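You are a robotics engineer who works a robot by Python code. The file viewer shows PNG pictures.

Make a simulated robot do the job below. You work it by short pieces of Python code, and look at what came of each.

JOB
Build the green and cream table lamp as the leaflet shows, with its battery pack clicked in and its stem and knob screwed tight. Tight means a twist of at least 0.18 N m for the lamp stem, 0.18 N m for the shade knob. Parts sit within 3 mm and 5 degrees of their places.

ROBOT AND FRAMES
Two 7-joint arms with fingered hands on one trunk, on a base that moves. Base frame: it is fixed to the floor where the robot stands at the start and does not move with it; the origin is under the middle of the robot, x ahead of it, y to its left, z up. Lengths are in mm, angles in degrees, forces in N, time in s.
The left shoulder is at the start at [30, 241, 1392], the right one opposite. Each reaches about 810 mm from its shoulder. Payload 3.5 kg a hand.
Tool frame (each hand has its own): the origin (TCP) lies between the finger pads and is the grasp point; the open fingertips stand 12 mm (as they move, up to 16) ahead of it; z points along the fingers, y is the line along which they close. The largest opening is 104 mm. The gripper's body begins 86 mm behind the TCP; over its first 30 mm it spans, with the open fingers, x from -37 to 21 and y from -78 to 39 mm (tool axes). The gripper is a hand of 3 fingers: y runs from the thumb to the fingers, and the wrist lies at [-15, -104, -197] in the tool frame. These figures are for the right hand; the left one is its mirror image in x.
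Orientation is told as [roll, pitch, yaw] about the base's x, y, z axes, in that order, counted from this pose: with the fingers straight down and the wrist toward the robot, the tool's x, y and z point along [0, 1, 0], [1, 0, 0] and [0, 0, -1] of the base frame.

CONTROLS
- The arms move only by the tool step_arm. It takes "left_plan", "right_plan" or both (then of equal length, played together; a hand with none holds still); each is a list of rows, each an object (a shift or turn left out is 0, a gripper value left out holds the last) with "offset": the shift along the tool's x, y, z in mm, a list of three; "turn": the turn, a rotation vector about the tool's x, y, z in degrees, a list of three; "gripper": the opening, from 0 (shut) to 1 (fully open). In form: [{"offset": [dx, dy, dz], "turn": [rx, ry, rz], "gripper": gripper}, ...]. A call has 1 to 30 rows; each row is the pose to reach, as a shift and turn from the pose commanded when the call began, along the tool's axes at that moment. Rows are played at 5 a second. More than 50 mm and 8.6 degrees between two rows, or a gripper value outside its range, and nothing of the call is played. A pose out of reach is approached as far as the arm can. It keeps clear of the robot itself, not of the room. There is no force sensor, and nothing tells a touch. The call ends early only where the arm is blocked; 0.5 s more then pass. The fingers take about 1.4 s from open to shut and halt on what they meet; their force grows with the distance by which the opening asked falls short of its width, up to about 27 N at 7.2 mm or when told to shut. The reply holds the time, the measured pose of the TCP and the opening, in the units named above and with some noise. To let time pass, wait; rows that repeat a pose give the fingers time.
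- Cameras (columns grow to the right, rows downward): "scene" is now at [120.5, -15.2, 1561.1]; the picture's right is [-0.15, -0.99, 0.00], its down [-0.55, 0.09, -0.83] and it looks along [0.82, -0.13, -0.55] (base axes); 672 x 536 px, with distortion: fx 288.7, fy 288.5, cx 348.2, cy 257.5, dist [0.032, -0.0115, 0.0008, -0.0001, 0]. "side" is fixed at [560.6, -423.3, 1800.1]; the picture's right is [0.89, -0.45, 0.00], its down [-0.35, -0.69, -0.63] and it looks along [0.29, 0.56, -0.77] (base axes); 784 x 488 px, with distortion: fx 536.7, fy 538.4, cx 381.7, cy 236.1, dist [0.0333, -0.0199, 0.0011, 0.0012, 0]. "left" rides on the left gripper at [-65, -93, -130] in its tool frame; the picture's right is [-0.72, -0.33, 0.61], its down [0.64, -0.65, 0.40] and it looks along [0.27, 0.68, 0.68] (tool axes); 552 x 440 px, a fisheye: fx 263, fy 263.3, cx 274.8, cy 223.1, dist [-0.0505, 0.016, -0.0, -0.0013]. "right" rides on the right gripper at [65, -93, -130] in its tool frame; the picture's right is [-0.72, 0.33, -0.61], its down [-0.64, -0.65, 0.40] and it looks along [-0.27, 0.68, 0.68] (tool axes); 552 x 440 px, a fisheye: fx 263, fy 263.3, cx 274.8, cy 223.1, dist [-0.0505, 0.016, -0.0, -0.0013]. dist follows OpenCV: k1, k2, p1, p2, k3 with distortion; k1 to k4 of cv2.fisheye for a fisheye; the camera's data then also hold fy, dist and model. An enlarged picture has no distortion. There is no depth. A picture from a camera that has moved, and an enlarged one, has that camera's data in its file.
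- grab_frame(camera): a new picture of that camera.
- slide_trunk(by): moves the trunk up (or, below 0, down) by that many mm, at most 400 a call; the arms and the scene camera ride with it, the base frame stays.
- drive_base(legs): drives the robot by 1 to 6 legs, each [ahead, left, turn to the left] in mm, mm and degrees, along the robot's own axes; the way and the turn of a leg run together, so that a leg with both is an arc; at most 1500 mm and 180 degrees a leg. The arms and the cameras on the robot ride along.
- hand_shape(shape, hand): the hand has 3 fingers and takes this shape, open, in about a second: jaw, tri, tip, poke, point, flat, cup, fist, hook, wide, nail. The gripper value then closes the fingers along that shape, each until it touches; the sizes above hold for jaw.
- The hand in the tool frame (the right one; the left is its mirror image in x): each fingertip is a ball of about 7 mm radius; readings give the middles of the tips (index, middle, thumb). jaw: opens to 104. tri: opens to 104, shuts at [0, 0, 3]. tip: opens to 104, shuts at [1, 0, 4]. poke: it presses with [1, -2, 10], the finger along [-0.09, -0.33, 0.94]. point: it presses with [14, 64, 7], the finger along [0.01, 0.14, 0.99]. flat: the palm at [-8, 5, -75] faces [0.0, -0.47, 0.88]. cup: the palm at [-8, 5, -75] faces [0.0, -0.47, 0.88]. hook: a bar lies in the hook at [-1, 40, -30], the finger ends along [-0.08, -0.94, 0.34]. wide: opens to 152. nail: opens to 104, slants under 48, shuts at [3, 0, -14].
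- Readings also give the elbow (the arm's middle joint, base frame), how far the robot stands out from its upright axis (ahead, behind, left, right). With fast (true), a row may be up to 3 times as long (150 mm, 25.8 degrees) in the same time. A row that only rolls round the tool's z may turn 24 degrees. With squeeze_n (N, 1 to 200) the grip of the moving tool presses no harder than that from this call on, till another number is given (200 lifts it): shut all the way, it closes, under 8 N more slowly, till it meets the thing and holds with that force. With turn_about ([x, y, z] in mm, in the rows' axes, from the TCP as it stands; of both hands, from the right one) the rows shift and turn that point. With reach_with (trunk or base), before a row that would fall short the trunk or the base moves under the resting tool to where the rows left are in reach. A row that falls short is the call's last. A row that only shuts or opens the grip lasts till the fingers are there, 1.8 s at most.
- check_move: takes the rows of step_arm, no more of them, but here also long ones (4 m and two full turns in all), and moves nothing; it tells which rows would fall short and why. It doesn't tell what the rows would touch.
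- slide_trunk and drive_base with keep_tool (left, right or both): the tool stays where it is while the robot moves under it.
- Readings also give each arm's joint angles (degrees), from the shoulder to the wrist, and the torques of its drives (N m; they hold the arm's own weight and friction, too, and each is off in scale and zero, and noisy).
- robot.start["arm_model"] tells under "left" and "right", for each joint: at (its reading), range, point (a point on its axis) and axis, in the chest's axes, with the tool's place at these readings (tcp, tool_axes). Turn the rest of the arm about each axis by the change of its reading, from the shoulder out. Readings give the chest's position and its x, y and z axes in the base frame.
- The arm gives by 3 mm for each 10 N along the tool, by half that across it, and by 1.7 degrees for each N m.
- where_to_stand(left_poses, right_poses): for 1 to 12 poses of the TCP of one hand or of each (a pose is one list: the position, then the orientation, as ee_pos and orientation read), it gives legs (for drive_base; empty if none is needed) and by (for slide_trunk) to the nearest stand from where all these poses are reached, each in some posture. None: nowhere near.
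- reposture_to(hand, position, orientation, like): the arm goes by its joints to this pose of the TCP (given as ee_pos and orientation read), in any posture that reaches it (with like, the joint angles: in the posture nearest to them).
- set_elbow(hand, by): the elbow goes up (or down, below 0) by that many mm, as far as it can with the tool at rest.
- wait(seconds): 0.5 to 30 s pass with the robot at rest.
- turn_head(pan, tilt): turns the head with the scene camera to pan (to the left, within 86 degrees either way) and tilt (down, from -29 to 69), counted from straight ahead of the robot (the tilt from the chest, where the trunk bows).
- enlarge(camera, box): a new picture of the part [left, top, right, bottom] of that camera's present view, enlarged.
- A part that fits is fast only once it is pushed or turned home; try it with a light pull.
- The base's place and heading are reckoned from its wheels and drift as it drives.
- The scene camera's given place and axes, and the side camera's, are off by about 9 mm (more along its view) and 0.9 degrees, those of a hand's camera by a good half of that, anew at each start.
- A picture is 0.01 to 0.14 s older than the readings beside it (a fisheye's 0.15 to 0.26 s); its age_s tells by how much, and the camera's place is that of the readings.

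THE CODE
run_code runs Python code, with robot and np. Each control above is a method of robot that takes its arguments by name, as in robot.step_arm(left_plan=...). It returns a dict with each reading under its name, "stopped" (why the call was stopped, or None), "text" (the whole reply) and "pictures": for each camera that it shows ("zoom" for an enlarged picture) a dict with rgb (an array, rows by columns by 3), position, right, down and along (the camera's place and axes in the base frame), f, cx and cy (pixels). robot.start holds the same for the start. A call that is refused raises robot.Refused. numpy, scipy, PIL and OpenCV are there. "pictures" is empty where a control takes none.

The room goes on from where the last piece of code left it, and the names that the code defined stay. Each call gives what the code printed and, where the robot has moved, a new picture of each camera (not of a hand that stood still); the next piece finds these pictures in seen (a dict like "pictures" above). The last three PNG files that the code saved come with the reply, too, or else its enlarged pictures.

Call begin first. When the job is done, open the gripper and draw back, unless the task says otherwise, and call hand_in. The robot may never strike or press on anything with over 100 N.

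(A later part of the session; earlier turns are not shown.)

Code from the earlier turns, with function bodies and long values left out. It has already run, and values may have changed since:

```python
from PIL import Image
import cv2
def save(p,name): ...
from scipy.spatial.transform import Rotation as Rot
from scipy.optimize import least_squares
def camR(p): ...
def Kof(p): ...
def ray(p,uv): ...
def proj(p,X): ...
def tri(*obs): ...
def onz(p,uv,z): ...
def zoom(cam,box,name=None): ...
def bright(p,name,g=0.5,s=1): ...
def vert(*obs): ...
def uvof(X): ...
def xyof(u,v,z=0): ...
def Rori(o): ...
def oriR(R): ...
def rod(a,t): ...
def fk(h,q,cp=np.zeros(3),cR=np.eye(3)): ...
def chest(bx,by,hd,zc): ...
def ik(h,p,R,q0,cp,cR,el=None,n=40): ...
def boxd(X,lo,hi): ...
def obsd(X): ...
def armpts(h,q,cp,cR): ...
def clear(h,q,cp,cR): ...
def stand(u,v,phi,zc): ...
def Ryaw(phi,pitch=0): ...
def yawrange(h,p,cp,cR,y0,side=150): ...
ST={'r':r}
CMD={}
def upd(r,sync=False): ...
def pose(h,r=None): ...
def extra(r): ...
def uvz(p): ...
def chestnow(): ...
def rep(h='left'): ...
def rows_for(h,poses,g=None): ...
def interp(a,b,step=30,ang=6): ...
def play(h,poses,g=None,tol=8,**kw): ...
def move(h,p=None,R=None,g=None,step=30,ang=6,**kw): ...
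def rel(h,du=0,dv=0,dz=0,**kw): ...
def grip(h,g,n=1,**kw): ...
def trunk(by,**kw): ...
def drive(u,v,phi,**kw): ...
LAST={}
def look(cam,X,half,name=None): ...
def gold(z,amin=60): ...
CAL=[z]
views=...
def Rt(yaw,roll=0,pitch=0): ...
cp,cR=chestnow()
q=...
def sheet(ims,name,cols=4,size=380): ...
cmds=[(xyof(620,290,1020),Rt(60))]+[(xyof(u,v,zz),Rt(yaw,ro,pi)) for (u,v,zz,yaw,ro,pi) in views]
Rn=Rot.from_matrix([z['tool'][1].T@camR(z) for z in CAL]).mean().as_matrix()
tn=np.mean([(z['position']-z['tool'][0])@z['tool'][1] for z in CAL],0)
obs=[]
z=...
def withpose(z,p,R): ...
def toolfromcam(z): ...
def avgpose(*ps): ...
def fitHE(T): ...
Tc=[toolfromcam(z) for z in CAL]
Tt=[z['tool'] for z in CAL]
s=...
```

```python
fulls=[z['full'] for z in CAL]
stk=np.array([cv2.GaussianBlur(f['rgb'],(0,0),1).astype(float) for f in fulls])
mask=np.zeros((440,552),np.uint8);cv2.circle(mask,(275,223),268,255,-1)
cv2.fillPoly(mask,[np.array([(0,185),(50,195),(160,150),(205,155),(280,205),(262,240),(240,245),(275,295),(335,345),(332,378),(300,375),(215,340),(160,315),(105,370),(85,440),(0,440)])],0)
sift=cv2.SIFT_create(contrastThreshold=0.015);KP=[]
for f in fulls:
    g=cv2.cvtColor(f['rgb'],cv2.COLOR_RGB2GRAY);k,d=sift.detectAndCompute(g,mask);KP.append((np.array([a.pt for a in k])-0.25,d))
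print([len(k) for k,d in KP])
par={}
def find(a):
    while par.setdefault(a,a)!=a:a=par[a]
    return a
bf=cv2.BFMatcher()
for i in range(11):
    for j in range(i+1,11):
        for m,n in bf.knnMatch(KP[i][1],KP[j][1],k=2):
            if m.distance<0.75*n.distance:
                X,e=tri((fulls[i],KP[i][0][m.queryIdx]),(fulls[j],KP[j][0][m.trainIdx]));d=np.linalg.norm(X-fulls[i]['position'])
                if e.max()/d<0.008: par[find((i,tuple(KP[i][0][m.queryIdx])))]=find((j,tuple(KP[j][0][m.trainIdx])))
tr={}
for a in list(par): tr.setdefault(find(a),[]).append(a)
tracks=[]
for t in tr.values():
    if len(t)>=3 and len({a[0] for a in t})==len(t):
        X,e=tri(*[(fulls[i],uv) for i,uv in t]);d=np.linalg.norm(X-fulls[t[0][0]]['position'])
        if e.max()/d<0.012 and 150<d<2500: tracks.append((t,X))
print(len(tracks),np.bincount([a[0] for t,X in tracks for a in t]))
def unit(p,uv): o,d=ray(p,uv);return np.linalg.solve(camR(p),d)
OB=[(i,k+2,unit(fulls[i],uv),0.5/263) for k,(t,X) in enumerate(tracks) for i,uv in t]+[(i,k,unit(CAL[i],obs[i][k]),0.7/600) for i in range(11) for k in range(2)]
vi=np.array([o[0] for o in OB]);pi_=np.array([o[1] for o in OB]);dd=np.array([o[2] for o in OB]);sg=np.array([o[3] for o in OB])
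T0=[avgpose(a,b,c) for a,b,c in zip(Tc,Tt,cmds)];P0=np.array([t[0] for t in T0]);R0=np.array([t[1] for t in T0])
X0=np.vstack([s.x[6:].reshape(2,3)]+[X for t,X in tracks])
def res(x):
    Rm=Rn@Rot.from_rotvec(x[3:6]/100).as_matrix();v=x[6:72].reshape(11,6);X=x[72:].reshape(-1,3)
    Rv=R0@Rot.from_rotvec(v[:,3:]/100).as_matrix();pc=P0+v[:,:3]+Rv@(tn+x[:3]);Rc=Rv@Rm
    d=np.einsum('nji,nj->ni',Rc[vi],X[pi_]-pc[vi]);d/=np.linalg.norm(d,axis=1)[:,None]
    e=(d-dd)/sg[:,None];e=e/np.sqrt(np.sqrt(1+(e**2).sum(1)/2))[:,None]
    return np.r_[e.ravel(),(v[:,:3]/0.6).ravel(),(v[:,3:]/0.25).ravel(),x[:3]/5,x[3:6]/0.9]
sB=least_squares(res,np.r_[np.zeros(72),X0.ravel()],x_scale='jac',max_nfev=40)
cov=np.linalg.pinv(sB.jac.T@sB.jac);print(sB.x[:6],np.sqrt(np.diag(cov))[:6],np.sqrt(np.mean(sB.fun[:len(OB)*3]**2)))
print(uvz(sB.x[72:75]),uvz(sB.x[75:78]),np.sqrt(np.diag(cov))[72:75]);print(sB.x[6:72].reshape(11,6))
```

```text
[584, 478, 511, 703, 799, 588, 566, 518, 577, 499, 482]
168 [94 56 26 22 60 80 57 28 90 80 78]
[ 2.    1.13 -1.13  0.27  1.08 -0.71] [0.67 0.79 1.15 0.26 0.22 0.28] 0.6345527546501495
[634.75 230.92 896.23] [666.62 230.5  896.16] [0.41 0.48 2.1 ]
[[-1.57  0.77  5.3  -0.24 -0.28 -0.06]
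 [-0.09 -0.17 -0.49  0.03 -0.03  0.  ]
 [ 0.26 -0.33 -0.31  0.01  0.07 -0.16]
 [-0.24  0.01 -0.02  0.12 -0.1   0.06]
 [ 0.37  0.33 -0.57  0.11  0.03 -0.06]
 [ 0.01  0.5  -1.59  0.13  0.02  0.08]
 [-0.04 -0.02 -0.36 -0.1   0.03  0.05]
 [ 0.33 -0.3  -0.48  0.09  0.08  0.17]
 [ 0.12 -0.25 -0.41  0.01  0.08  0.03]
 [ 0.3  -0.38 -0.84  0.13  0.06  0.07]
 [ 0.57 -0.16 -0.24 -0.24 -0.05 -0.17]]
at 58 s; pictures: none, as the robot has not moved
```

```python
wv=np.ones((11,1));wv[0]=0.02
def res(x):
    Rm=Rn@Rot.from_rotvec(x[3:6]/100).as_matrix();v=x[6:72].reshape(11,6);X=x[72:].reshape(-1,3)
    Rv=R0@Rot.from_rotvec(v[:,3:]/100).as_matrix();pc=P0+v[:,:3]+Rv@(tn+x[:3]);Rc=Rv@Rm
    d=np.einsum('nji,nj->ni',Rc[vi],X[pi_]-pc[vi]);d/=np.linalg.norm(d,axis=1)[:,None]
    e=(d-dd)/sg[:,None];e=e/np.sqrt(np.sqrt(1+(e**2).sum(1)/2))[:,None]
    return np.r_[e.ravel(),(wv*v[:,:3]/0.4).ravel(),(wv*v[:,3:]/0.12).ravel(),x[:3]/5,x[3:6]/0.9]
sB=least_squares(res,sB.x,x_scale='jac',max_nfev=40)
cov=np.linalg.pinv(sB.jac.T@sB.jac);print(sB.x[:6],np.sqrt(np.diag(cov))[:6],np.sqrt(np.mean(sB.fun[:len(OB)*3]**2)))
print(uvz(sB.x[72:75]),uvz(sB.x[75:78]),np.sqrt(np.diag(cov))[72:75]);v=sB.x[6:72].reshape(11,6);print(v)
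TB=[(P0[i]+v[i,:3],R0[i]@Rot.from_rotvec(v[i,3:]/100).as_matrix()) for i in range(11)]
for nm,T in [('cam',Tc),('tool',Tt),('cmd',cmds)]:
    e=np.array([np.r_[a[0]-b[0],Rot.from_matrix(a[1]@b[1].T).as_rotvec(degrees=True)] for a,b in zip(T,TB)])[1:];print(nm,e.mean(0),e.std(0))
HE={'left':(tn+sB.x[:3],Rn@Rot.from_rotvec(sB.x[3:6]/100).as_matrix())};NOM={'left':(tn.copy(),Rn.copy())}
CALc=[withpose(z,p+R@HE['left'][0],R@HE['left'][1]) for z,(p,R) in zip(CAL,TB)]
def up(z,name,s=2,g=0.6): bright(z,name,g,s)
up(CALc[2],'a.png');up(CALc[4],'b.png');up(CALc[8],'c.png')
```

```text
[ 1.06  0.07 -0.61  0.27  0.99 -0.72] [0.51 0.6  0.82 0.17 0.14 0.19] 0.6125752489612072
[634.83 230.46 893.3 ] [667.15 230.07 893.14] [0.29 0.35 1.57]
[[-1.68  0.6  10.08  0.28  0.12 -0.06]
 [-0.27  0.06 -0.01 -0.01 -0.02 -0.01]
 [ 0.19 -0.06 -0.06 -0.02  0.05 -0.09]
 [-0.25 -0.1   0.07  0.04 -0.04  0.05]
 [ 0.25  0.29  0.02 -0.02  0.01 -0.04]
 [ 0.05  0.15 -0.34  0.09 -0.01  0.04]
 [-0.17  0.35  0.22 -0.09 -0.02  0.02]
 [ 0.05 -0.2   0.    0.05 -0.01  0.1 ]
 [-0.31 -0.08  0.2   0.01  0.03  0.02]
 [-0.05 -0.11 -0.36  0.12  0.05  0.07]
 [ 0.51 -0.3   0.26 -0.17 -0.07 -0.16]]
cam [ 0.25  0.18 -0.4  -0.01  0.02 -0.01] [0.53 0.58 0.6  0.04 0.04 0.07]
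tool [-0.1  -0.03 -0.53 -0.01  0.02 -0.  ] [0.55 0.58 0.41 0.05 0.07 0.1 ]
cmd [-0.15 -0.15  0.93  0.02 -0.03  0.01] [0.52 0.51 0.5  0.06 0.11 0.11]
at 58 s; pictures: a.png, b.png, c.png
```

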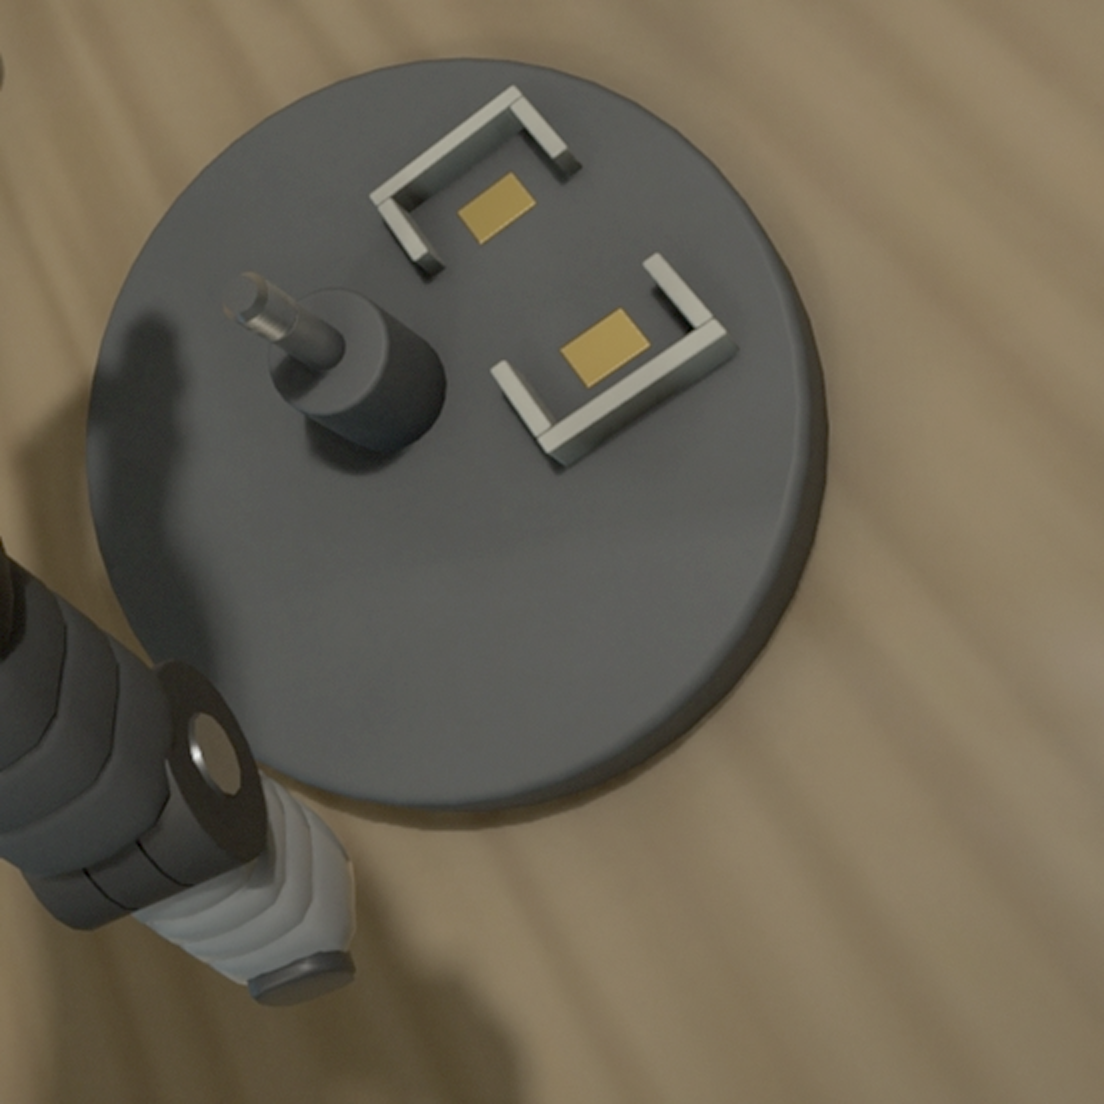

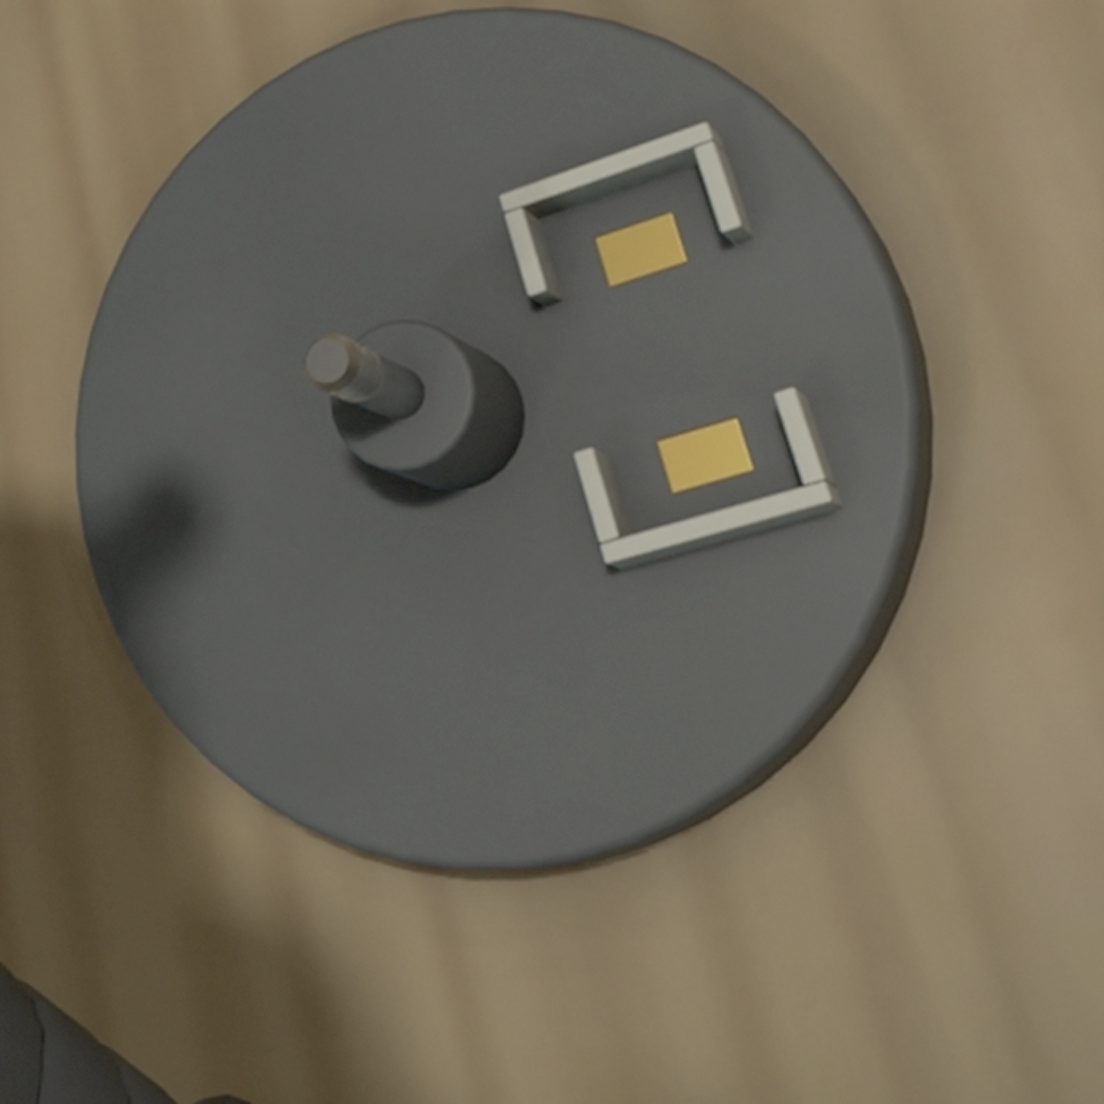

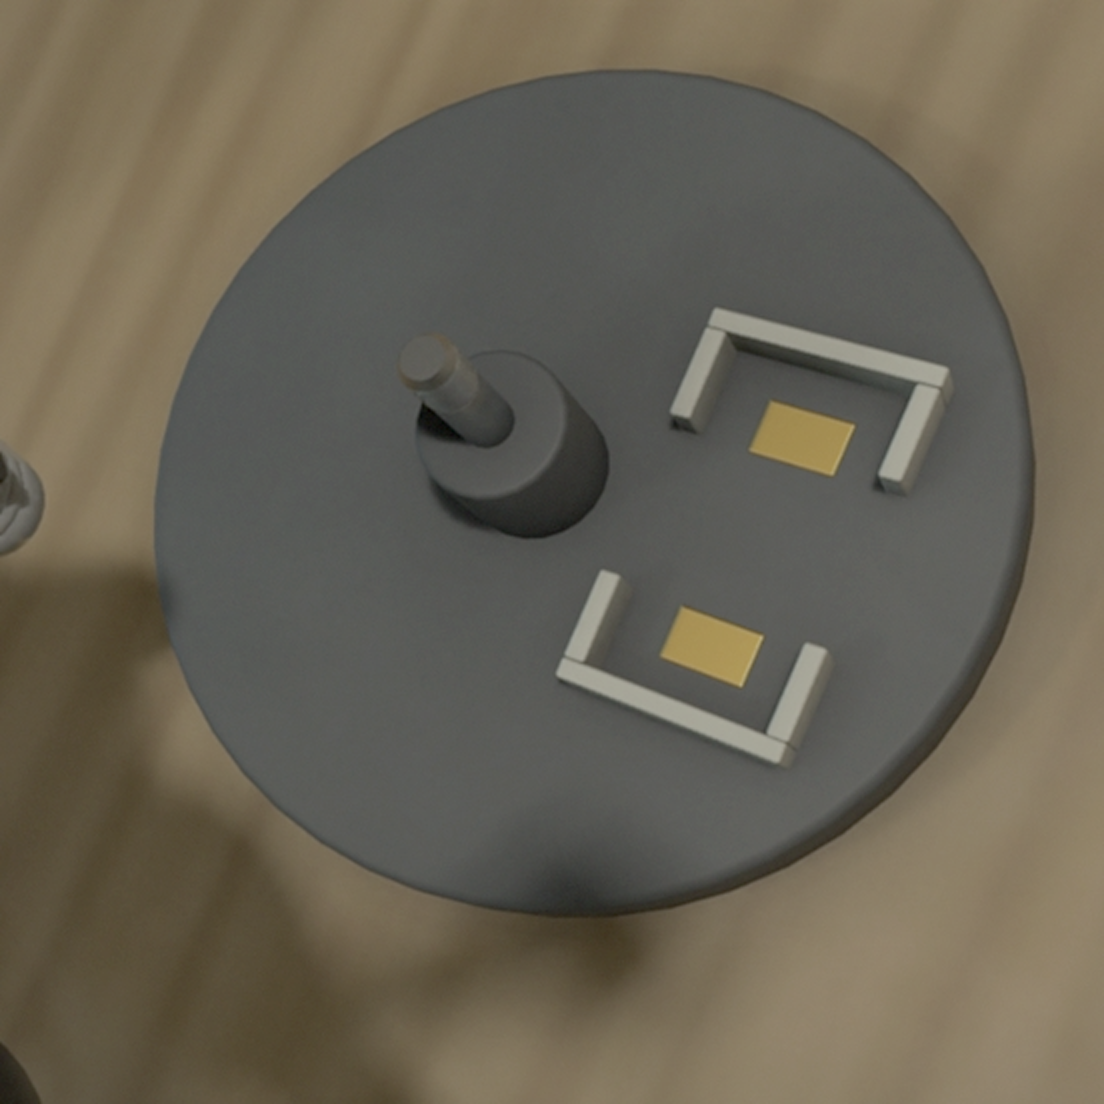

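```python
def P2(x,y,s=2): return ((x+0.5)/s-0.5,(y+0.5)/s-0.5)
A_,B_,C_=CALc[2],CALc[4],CALc[8]
F={'stud':[(245,296),(328,362),(424,361)],'post':[(328,353),(402,396),(490,425)],
'far_post':[(370,196),(499,196),(716,308)],'far_rim':[(515,86),(708,121),(949,367)],
'near_post':[(547,453),(605,564),(556,675)],'near_rim':[(726,331),(833,499),(783,763)],
'far_post_end_in':[(428,252),(548,291),(691,418)],'near_post_end_in':[(503,360),(591,448),(620,575)],'near_rim_end_in':[(643,262),(775,392),(806,643)]}
G={}
for k,v in F.items():
    X,e=tri(*[(z,P2(*a)) for z,a in zip([A_,B_,C_],v)]);G[k]=X;print(k,uvz(X),e)
def circ(z,pts,zz,s=2):
    X=np.array([onz(z,P2(*a,s),zz)[:2] for a in pts]);A=np.c_[2*X,np.ones(len(X))];c=np.linalg.lstsq(A,(X**2).sum(1),rcond=None)[0]
    r=np.sqrt(c[2]+c[0]**2+c[1]**2);return uvof(c[:2]),round(2*r,2),(np.linalg.norm(X-c[:2],axis=1)-r).std().round(2)
print('plate',circ(B_,[(76,440),(515,8),(485,868),(915,430),(200,130),(200,750)],891.5))
print('plate',circ(C_,[(155,520),(630,69),(565,913),(1031,450),(300,208),(250,770)],891.5))
print('post',circ(C_,[(416,430),(500,351),(567,415),(485,498)],G['post'][2]))
print('stud',circ(C_,[(398,365),(428,333),(458,360),(425,393)],G['stud'][2]-1))
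```

```text
stud [651.39 264.61 944.71] [0.07 0.12 0.1 ]
post [651.52 264.93 915.61] [0.31 0.32 0.14]
far_post [679.86 245.97 901.61] [0.25 0.3  0.23]
far_rim [679.73 213.85 901.08] [0.09 0.32 0.24]
near_post [622.61 246.88 901.65] [0.36 0.31 0.21]
near_rim [622.54 214.46 901.  ] [0.43 0.31 0.28]
far_post_end_in [663.64 243.4  900.98] [0.41 0.47 0.28]
near_post_end_in [639.08 243.9  901.75] [0.34 0.36 0.23]
near_rim_end_in [638.54 217.08 902.25] [0.23 0.22 0.04]
plate (array([651.71, 264.72]), np.float64(132.55), np.float64(0.42))
plate (array([651.76, 264.08]), np.float64(132.24), np.float64(0.41))
post (array([651.78, 264.94]), np.float64(21.8), np.float64(0.01))
stud (array([651.56, 264.4 ]), np.float64(8.06), np.float64(0.03))
at 58 s; pictures: none, as the robot has not moved
```

```python
def look(cam,X,half,name=None,w=True,s=2,g=0.65,usecmd=True):
    if w: upd(robot.wait(seconds=0.5))
    p=robot.grab_frame(camera=cam)['pictures'][cam]
    if cam in HE:
        t,R_=NOM[cam];Rt_=Rot.from_matrix(camR(p)).as_matrix()@R_.T
        ps=[(p['position']-Rt_@t,Rt_),pose(cam)]
        T=avgpose(*ps)
        if usecmd and np.linalg.norm(CMD[cam][0]-T[0])<2.5: T=avgpose(*ps,(CMD[cam][0]-[0,0,0.5],CMD[cam][1]))
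        pc,Rc=T[0]+T[1]@HE[cam][0],T[1]@HE[cam][1];p=withpose(p,pc,Rc)
    LAST[cam]=p
    c=proj(p,X);d=np.linalg.norm(np.array(X)-p['position']);H,W=p['rgb'].shape[:2]
    sx=max(p['f']*half/d,W/12.);sy=sx if cam in('left','right') else sx*H/W
    c=np.array([np.clip(c[0],sx,W-sx),np.clip(c[1],sy,H-sy)])
    z=zoom(cam,[c[0]-sx,c[1]-sy,c[0]+sx,c[1]+sy])
    if cam in HE: z=withpose(z,pc,Rc);z['tool']=T;z['full']=p
    if name: bright(z,name,g,s)
    return z
def rob(a,l,z):
    x,y,hd=ST['r']['robot x, y, heading'];return np.array([x,y,0])+rod([0,0,1],np.radians(hd))@[a,l,z]
def Rrob(yaw=0,pitch=0): return Rori([0,pitch,ST['r']['robot x, y, heading'][2]+yaw])
move('left',xyof(600,280,1150),Rt(60))
move('left',rob(440,260,1225),Rrob());rep()
trunk(30)
drive(620,-155,45);rep();rep('right')
```

```text
[61.7] left uvz [ 492.1  358.5 1222.9] ori [-0.3  0.2 59.9] open 103.5 d(cmd) [-1.6  0.5 -2.1] q [  39   48  -25  127   44 -100   43] elb [ 195.  229. 1271.] clr [ 88. 336. 379.] zc 1420.2  ["left joints allow a turn about the tool's z of: [210.0, -120.0]"]
trunk [420.7, -318.7, 1449.5] None []
base [ 625.53 -156.21] 45.1 None []
[64.7] left uvz [ 744.9  342.5 1254.8] ori [ 0.1  0.2 44.9] open 103.5 d(cmd) [0. 0. 0.] q [  38   46  -24  127   43 -101   42] elb [ 428.  290. 1295.] clr [139. 168. 355.] zc 1447.9  
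[64.7] right uvz [1139.1 -103.3 1210.7] ori [ 0.1  0.1 34.9] open 103.8 d(cmd) [0. 0. 0.] q [  14   37    2  132   30 -105   30] elb [ 999. -375. 1222.] clr [711. 368. 413.] zc 1447.9
at 65 s; pictures: scene, right, left, side
```

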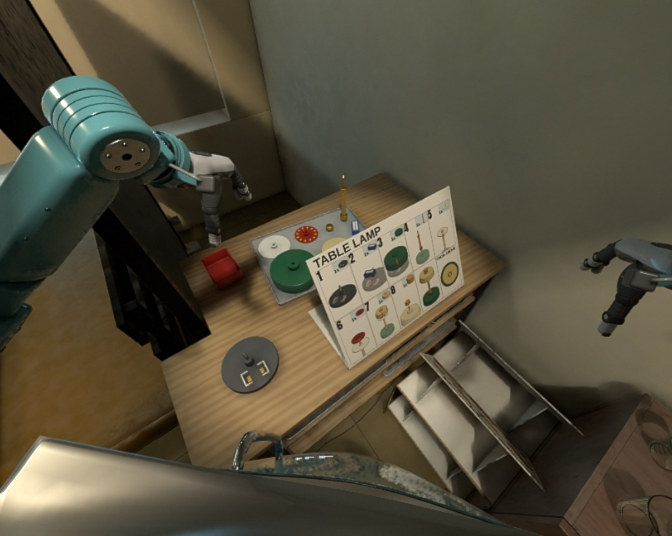

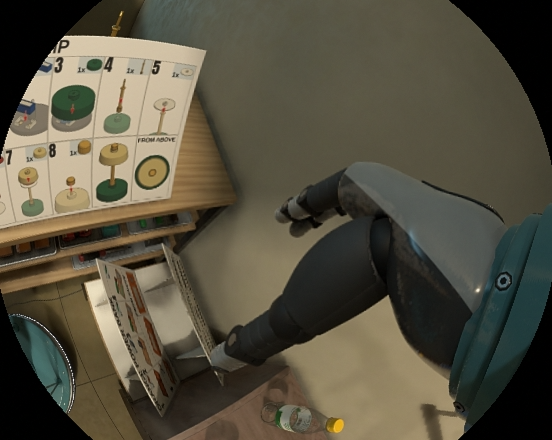

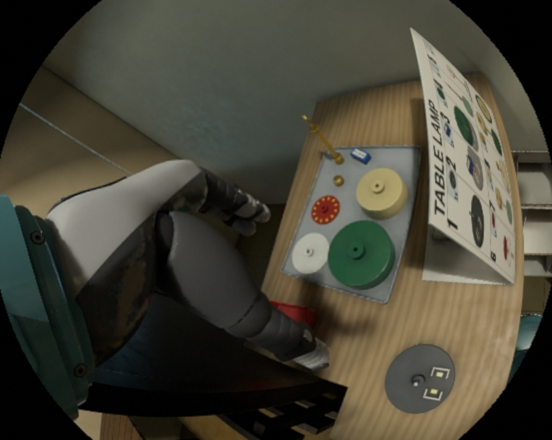

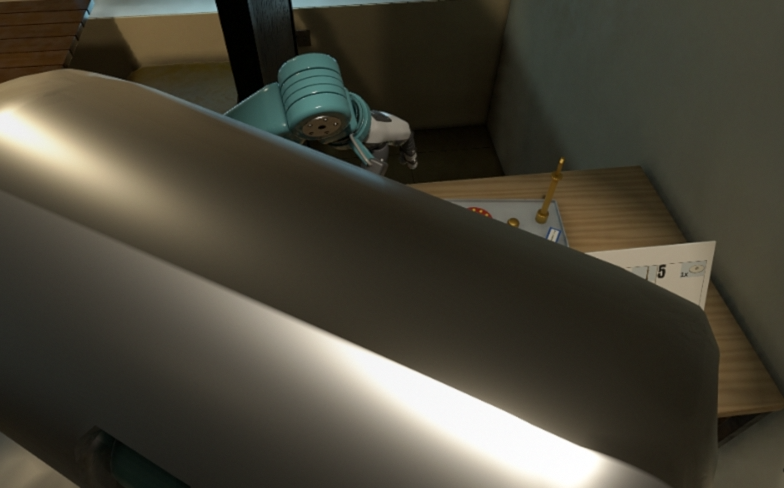

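```python
drive(740,-145,30);rep();rep('right')
z=look('left',xyof(1000,520,900),230,'a.png')
```

```text
base [ 736.44 -144.05] 30.3 None []
[66.5] left uvz [ 978.8  307.6 1254.2] ori [-0.1  0.2 30.4] open 103.5 d(cmd) [0. 0. 0.] q [  38   46  -24  127   43 -101   42] elb [ 661.  335. 1295.] clr [108. 143. 355.] zc 1449.3  
[66.5] right uvz [1246.7 -223.2 1211.1] ori [ 0.2  0.2 20.4] open 103.8 d(cmd) [0. 0. 0.] q [  14   37    2  132   30 -105   30] elb [1043. -450. 1224.] clr [812. 467. 475.] zc 1449.3
at 67 s; pictures: scene, right, left, side, a.png
```

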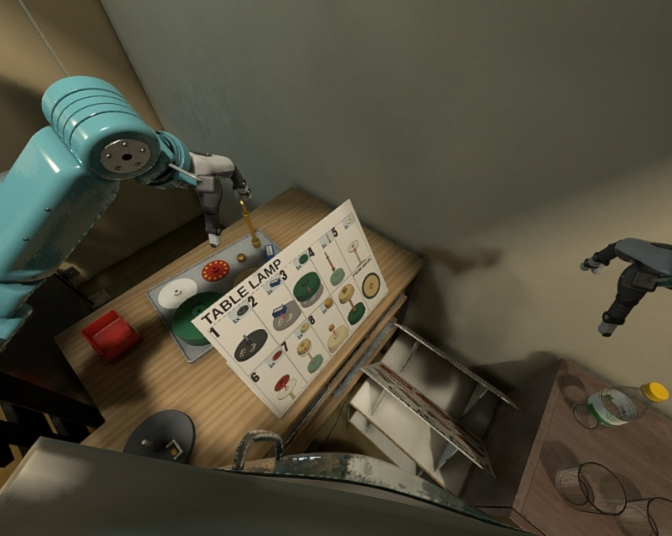

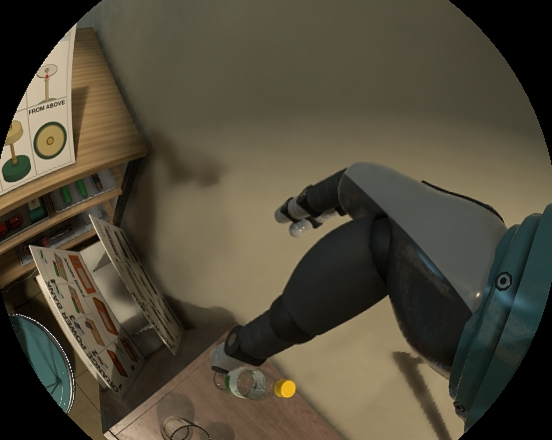

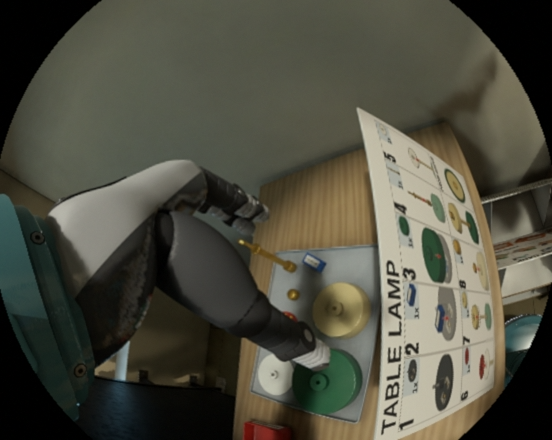

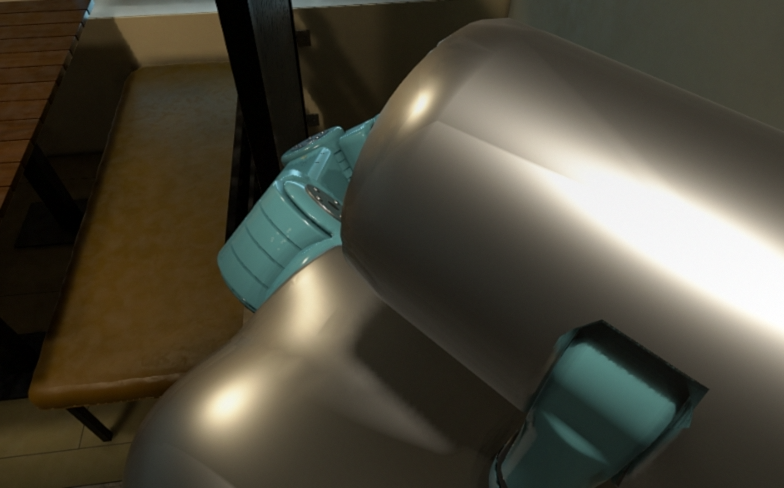

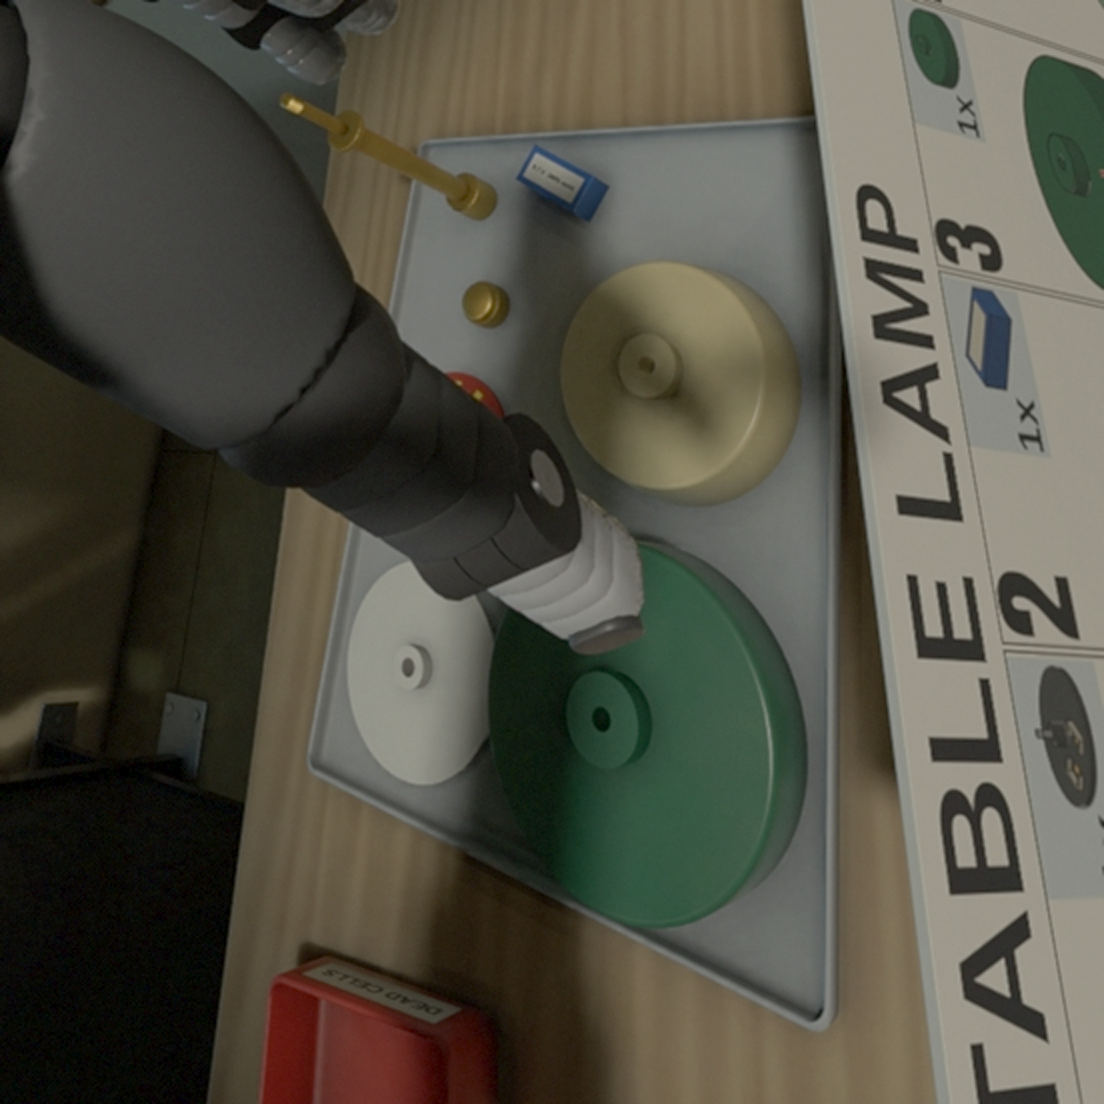

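```python
def smove(h,p=None,R=None,minc=25,seg=70,**kw):
    p=CMD[h][0] if p is None else np.array(p,float);R=CMD[h][1] if R is None else R
    for (pp,RR) in interp(CMD[h],(p,R),seg,20):
        cp,cR=chestnow();q0=ST['r'][h+'_joint angles'];q,e=ik(h,pp,RR,q0,cp,cR);c=clear(h,q,cp,cR);c0=clear(h,q0,cp,cR)
        if e>3 or ((c<minc)&(c<c0)).any():
            rep(h);raise RuntimeError(f'not moved: ik {e:.1f} clearance {c.round()} at {uvz(pp)}')
        move(h,pp,RR,**kw)
def Rz_(h='left'): return CMD[h][1]
TV=[z]
print('leaflet corners',uvz(onz(LAST['left'],(358,107),1146)))
smove('left',xyof(930,470,1200),Rt(35));rep()
trunk(-60);rep();rep('right')
TV.append(look('left',xyof(1080,520,930),130,'a.png'))
```

```text
leaflet corners [1248.06  265.04 1146.  ]
[69.6] left uvz [ 930.9  470.9 1198.7] ori [-0.  -0.1 34.5] open 103.5 d(cmd) [ 0.9  0.9 -1.3] q [ 23  59 -10 104  51 -75  22] elb [ 581.  344. 1313.] clr [ 78. 174. 353.] zc 1449.4  ["left joints allow a turn about the tool's z of: [120.0, -170.0]"]
trunk [645.7, -394.3, 1390.8] None []
[70.9] left uvz [ 930.5  470.7 1141.5] ori [ 0.1 -0.2 34.6] open 103.5 d(cmd) [0. 0. 0.] q [ 23  60 -10 105  51 -75  23] elb [ 580.  345. 1255.] clr [ 77. 123. 296.] zc 1390.8  
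[70.9] right uvz [1248.  -221.3 1151.6] ori [ 0.2  0.1 20.4] open 103.8 d(cmd) [0. 0. 0.] q [  14   39    1  134   31 -104   33] elb [1048. -458. 1167.] clr [812. 437. 430.] zc 1390.8
at 71 s; pictures: scene, right, left, side, a.png
```

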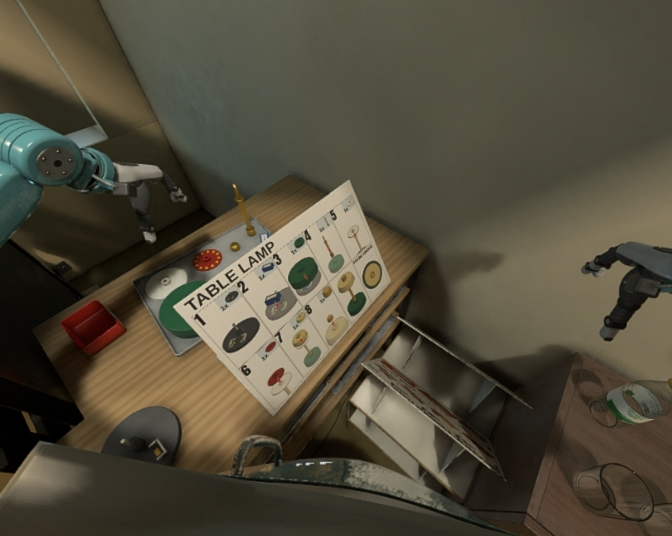

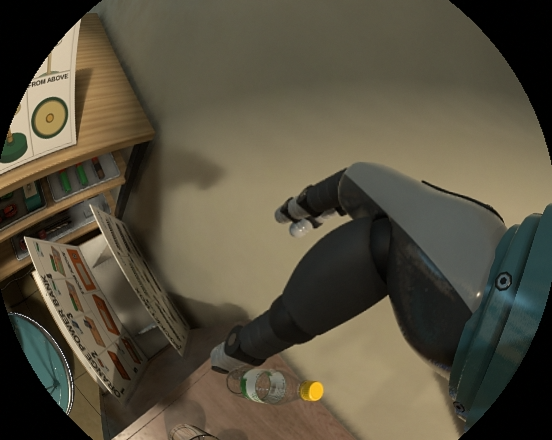

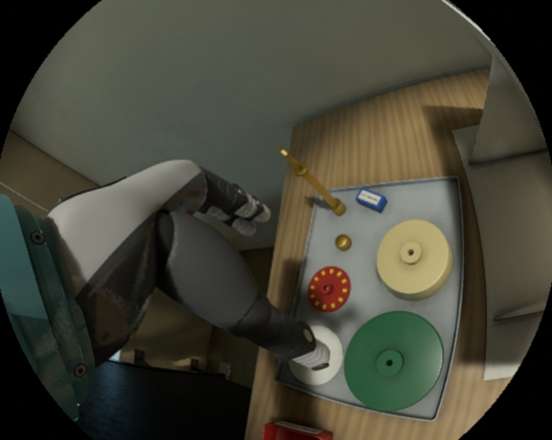

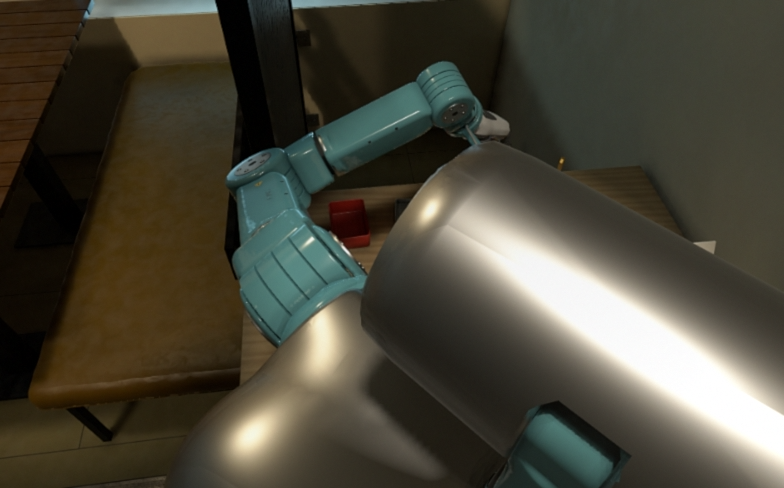

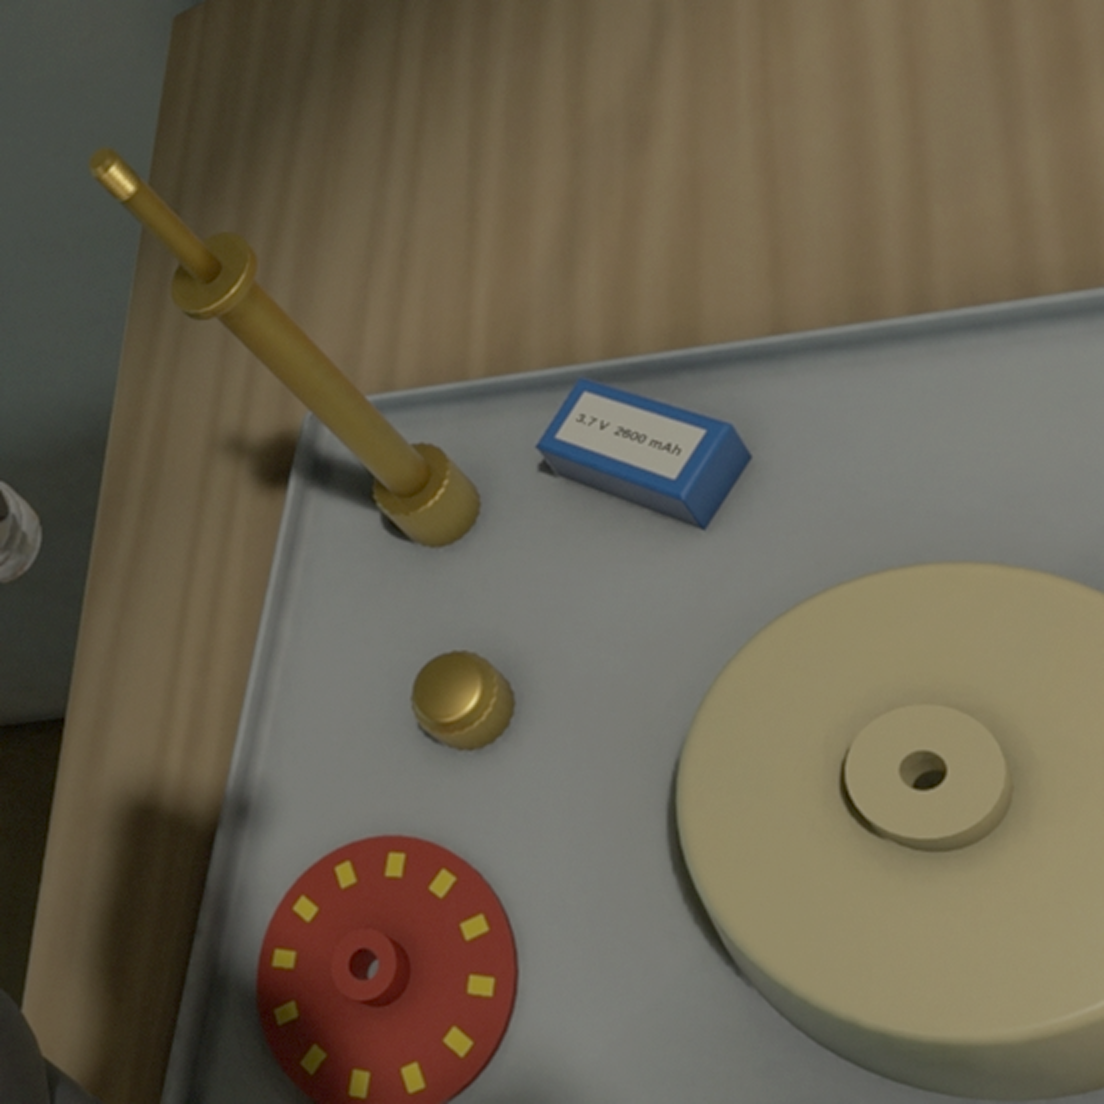

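```python
TVb=[look('left',xyof(880,520,910),130,w=False)]
smove('left',xyof(970,500,1140),Rt(30));rep()
trunk(-85);rep();rep('right')
smove('left',xyof(980,590,1040),Rt(5));rep()
TV.append(look('left',xyof(1080,520,930),130,'a.png'))
TVb.append(look('left',xyof(900,520,900),130,'b.png',w=False))
```

```text
[72.2] left uvz [ 969.7  499.5 1139. ] ori [-0.2  0.2 30.3] open 103.5 d(cmd) [-0.3 -0.5 -1. ] q [ 36  53 -17  91  52 -75  11] elb [ 630.  347. 1253.] clr [ 83. 141. 293.] zc 1390.7  ["left joints allow a turn about the tool's z of: [80.0, -80.0]"]
trunk [657.9, -392.3, 1304.4] None []
[73.8] left uvz [ 969.6  500.1 1055.1] ori [-0.1  0.  30.4] open 103.5 d(cmd) [0. 0. 0.] q [ 34  54 -14  94  52 -76  12] elb [ 628.  354. 1161.] clr [ 79.  95. 210.] zc 1304.4  
[73.8] right uvz [1246.8 -222.7 1066.3] ori [ 0.2  0.1 20.4] open 103.8 d(cmd) [0. 0. 0.] q [  14   42    2  136   34 -104   36] elb [1057. -469. 1088.] clr [810. 393. 372.] zc 1304.4  
[76.4] left uvz [ 979.5  590.  1038.9] ori [0.  0.2 5.1] open 103.5 d(cmd) [-0.5  0.  -1.1] q [ 61  45 -19  43  67 -75 -48] elb [ 718.  368. 1206.] clr [124.  88. 194.] zc 1304.3  ["left joints allow a turn about the tool's z of: [10.0, -130.0]"]
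at 77 s; pictures: scene, right, left, side, a.png, b.png
```

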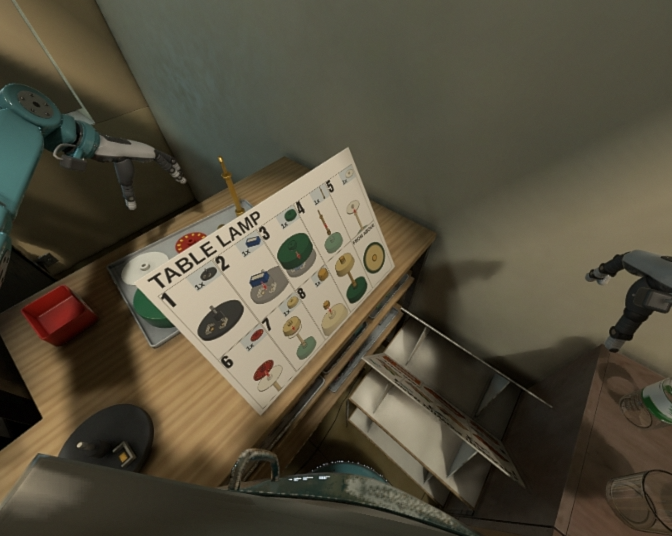

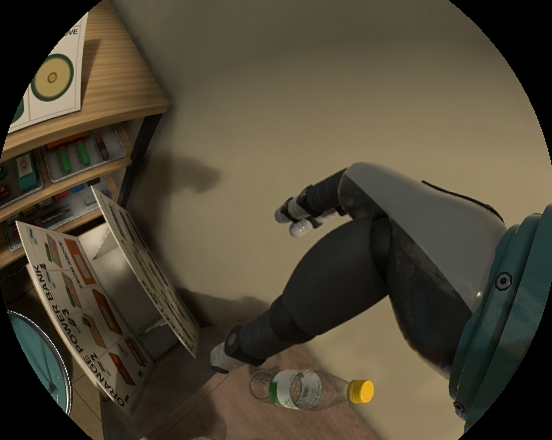

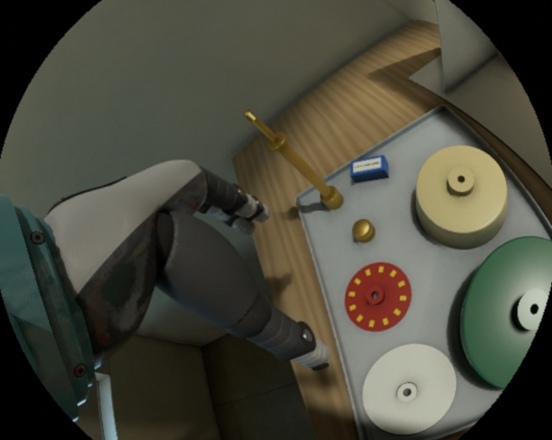

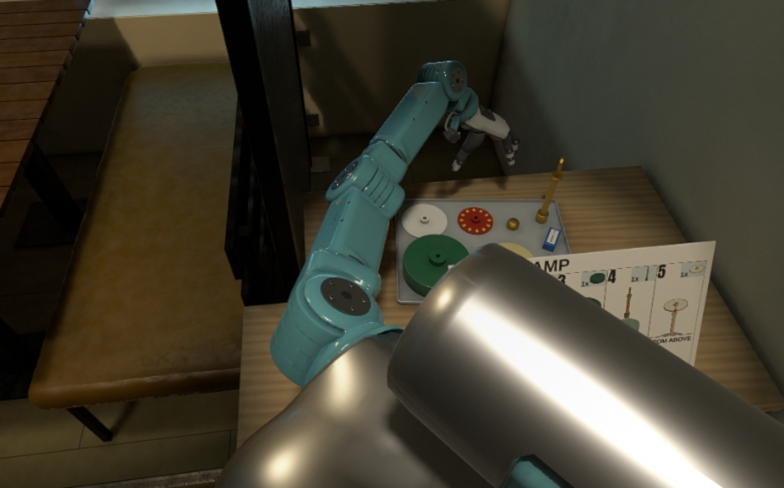

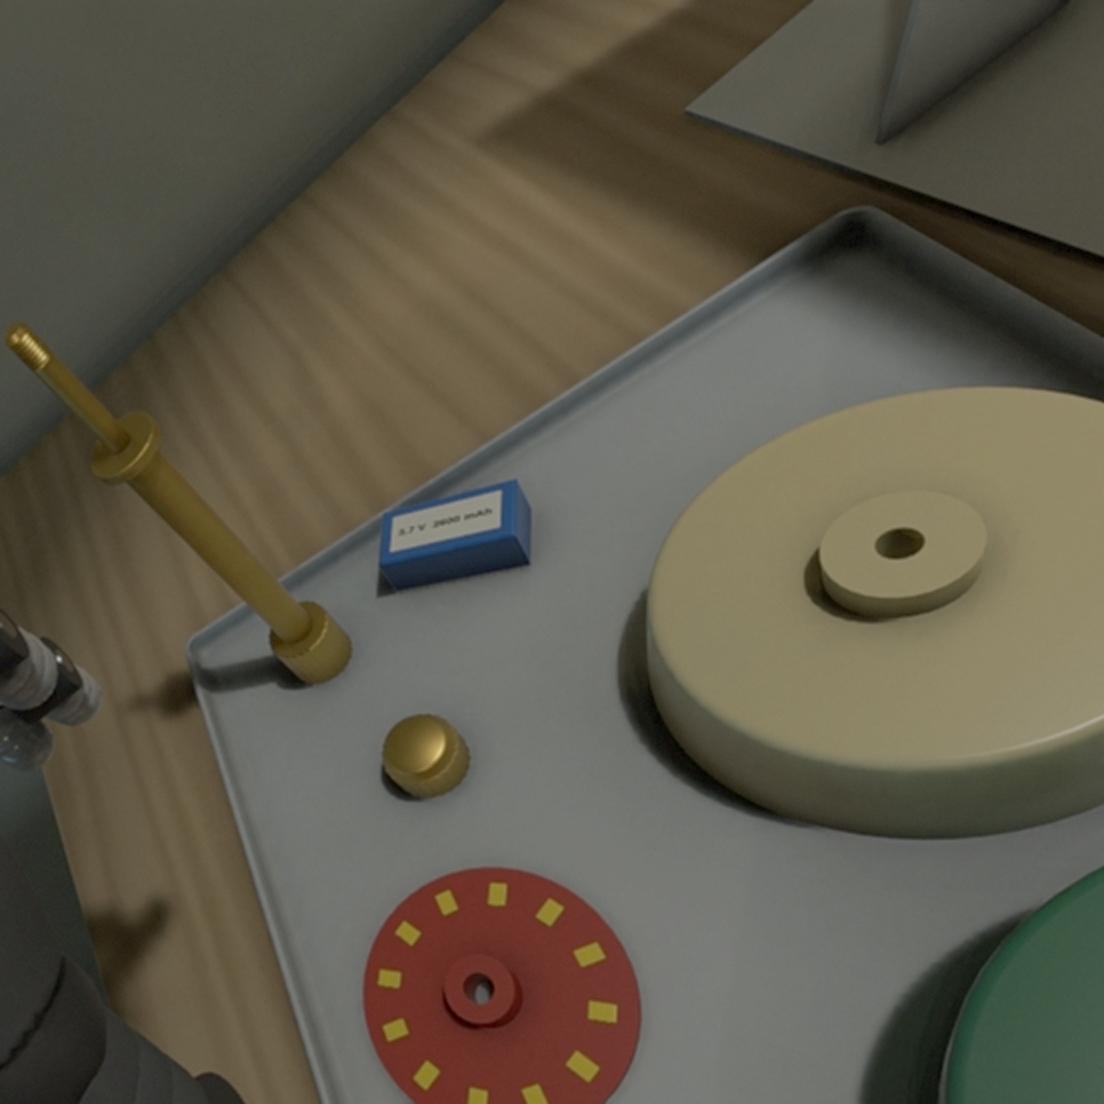

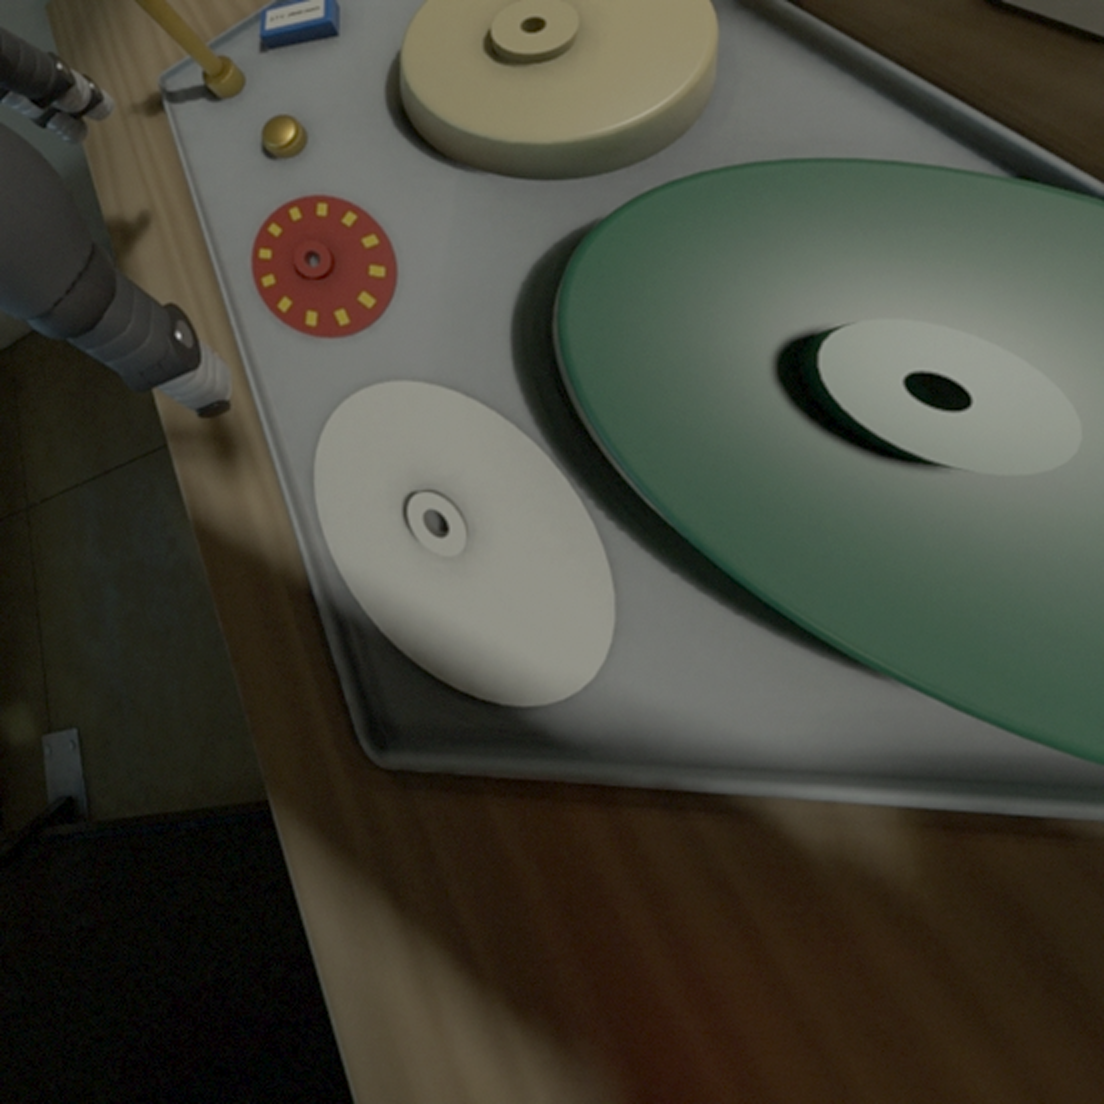

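```python
smove('left',xyof(960,540,1030),Rt(45));
smove('left',xyof(900,560,1010),Rt(65));rep()
TVb.append(look('left',xyof(890,520,900),110,'b.png'))
smove('left',xyof(960,520,1020),Rt(65))
smove('left',xyof(1050,490,1020),Rt(62));rep()
TV.append(look('left',xyof(1080,540,950),115,'a.png'))
bright(TVb[0],'c.png',0.65,2)
```

```text
[81.5] left uvz [ 899.3  558.6 1008.8] ori [-0.1 -0.1 64.7] open 103.5 d(cmd) [-0.7 -1.4 -1.2] q [ 24  56  -9  93  34 -76  42] elb [ 600.  342. 1152.] clr [ 80. 115. 164.] zc 1304.3  ["left joints allow a turn about the tool's z of: [100.0, -70.0]"]
[84.5] left uvz [1005.3  506.5 1019.1] ori [-0.1  0.  63.6] open 103.5 d(cmd) [ 0.3  1.5 -0.9] q [ 40  41 -21  90  22 -86  46] elb [ 692.  331. 1133.] clr [129.  44. 174.] zc 1304.3  ["left joints allow a turn about the tool's z of: [100.0, -90.0]"]
Traceback (most recent call last):
  File "code26", line 6, in <module>
    smove('left',xyof(1050,490,1020),Rt(62));rep()
    ~~~~~^^^^^^^^^^^^^^^^^^^^^^^^^^^^^^^^^^^
  File "code24", line 7, in smove
    rep(h);raise RuntimeError(f'not moved: ik {e:.1f} clearance {c.round()} at {uvz(pp)}')
           ^^^^^^^^^^^^^^^^^^^^^^^^^^^^^^^^^^^^^^^^^^^^^^^^^^^^^^^^^^^^^^^^^^^^^^^^^^^^^^^
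RuntimeError: not moved: ik 0.0 clearance [162.  21. 175.] at [1050.  490. 1020.]
at 84 s; pictures: scene, left, side, b.png
```

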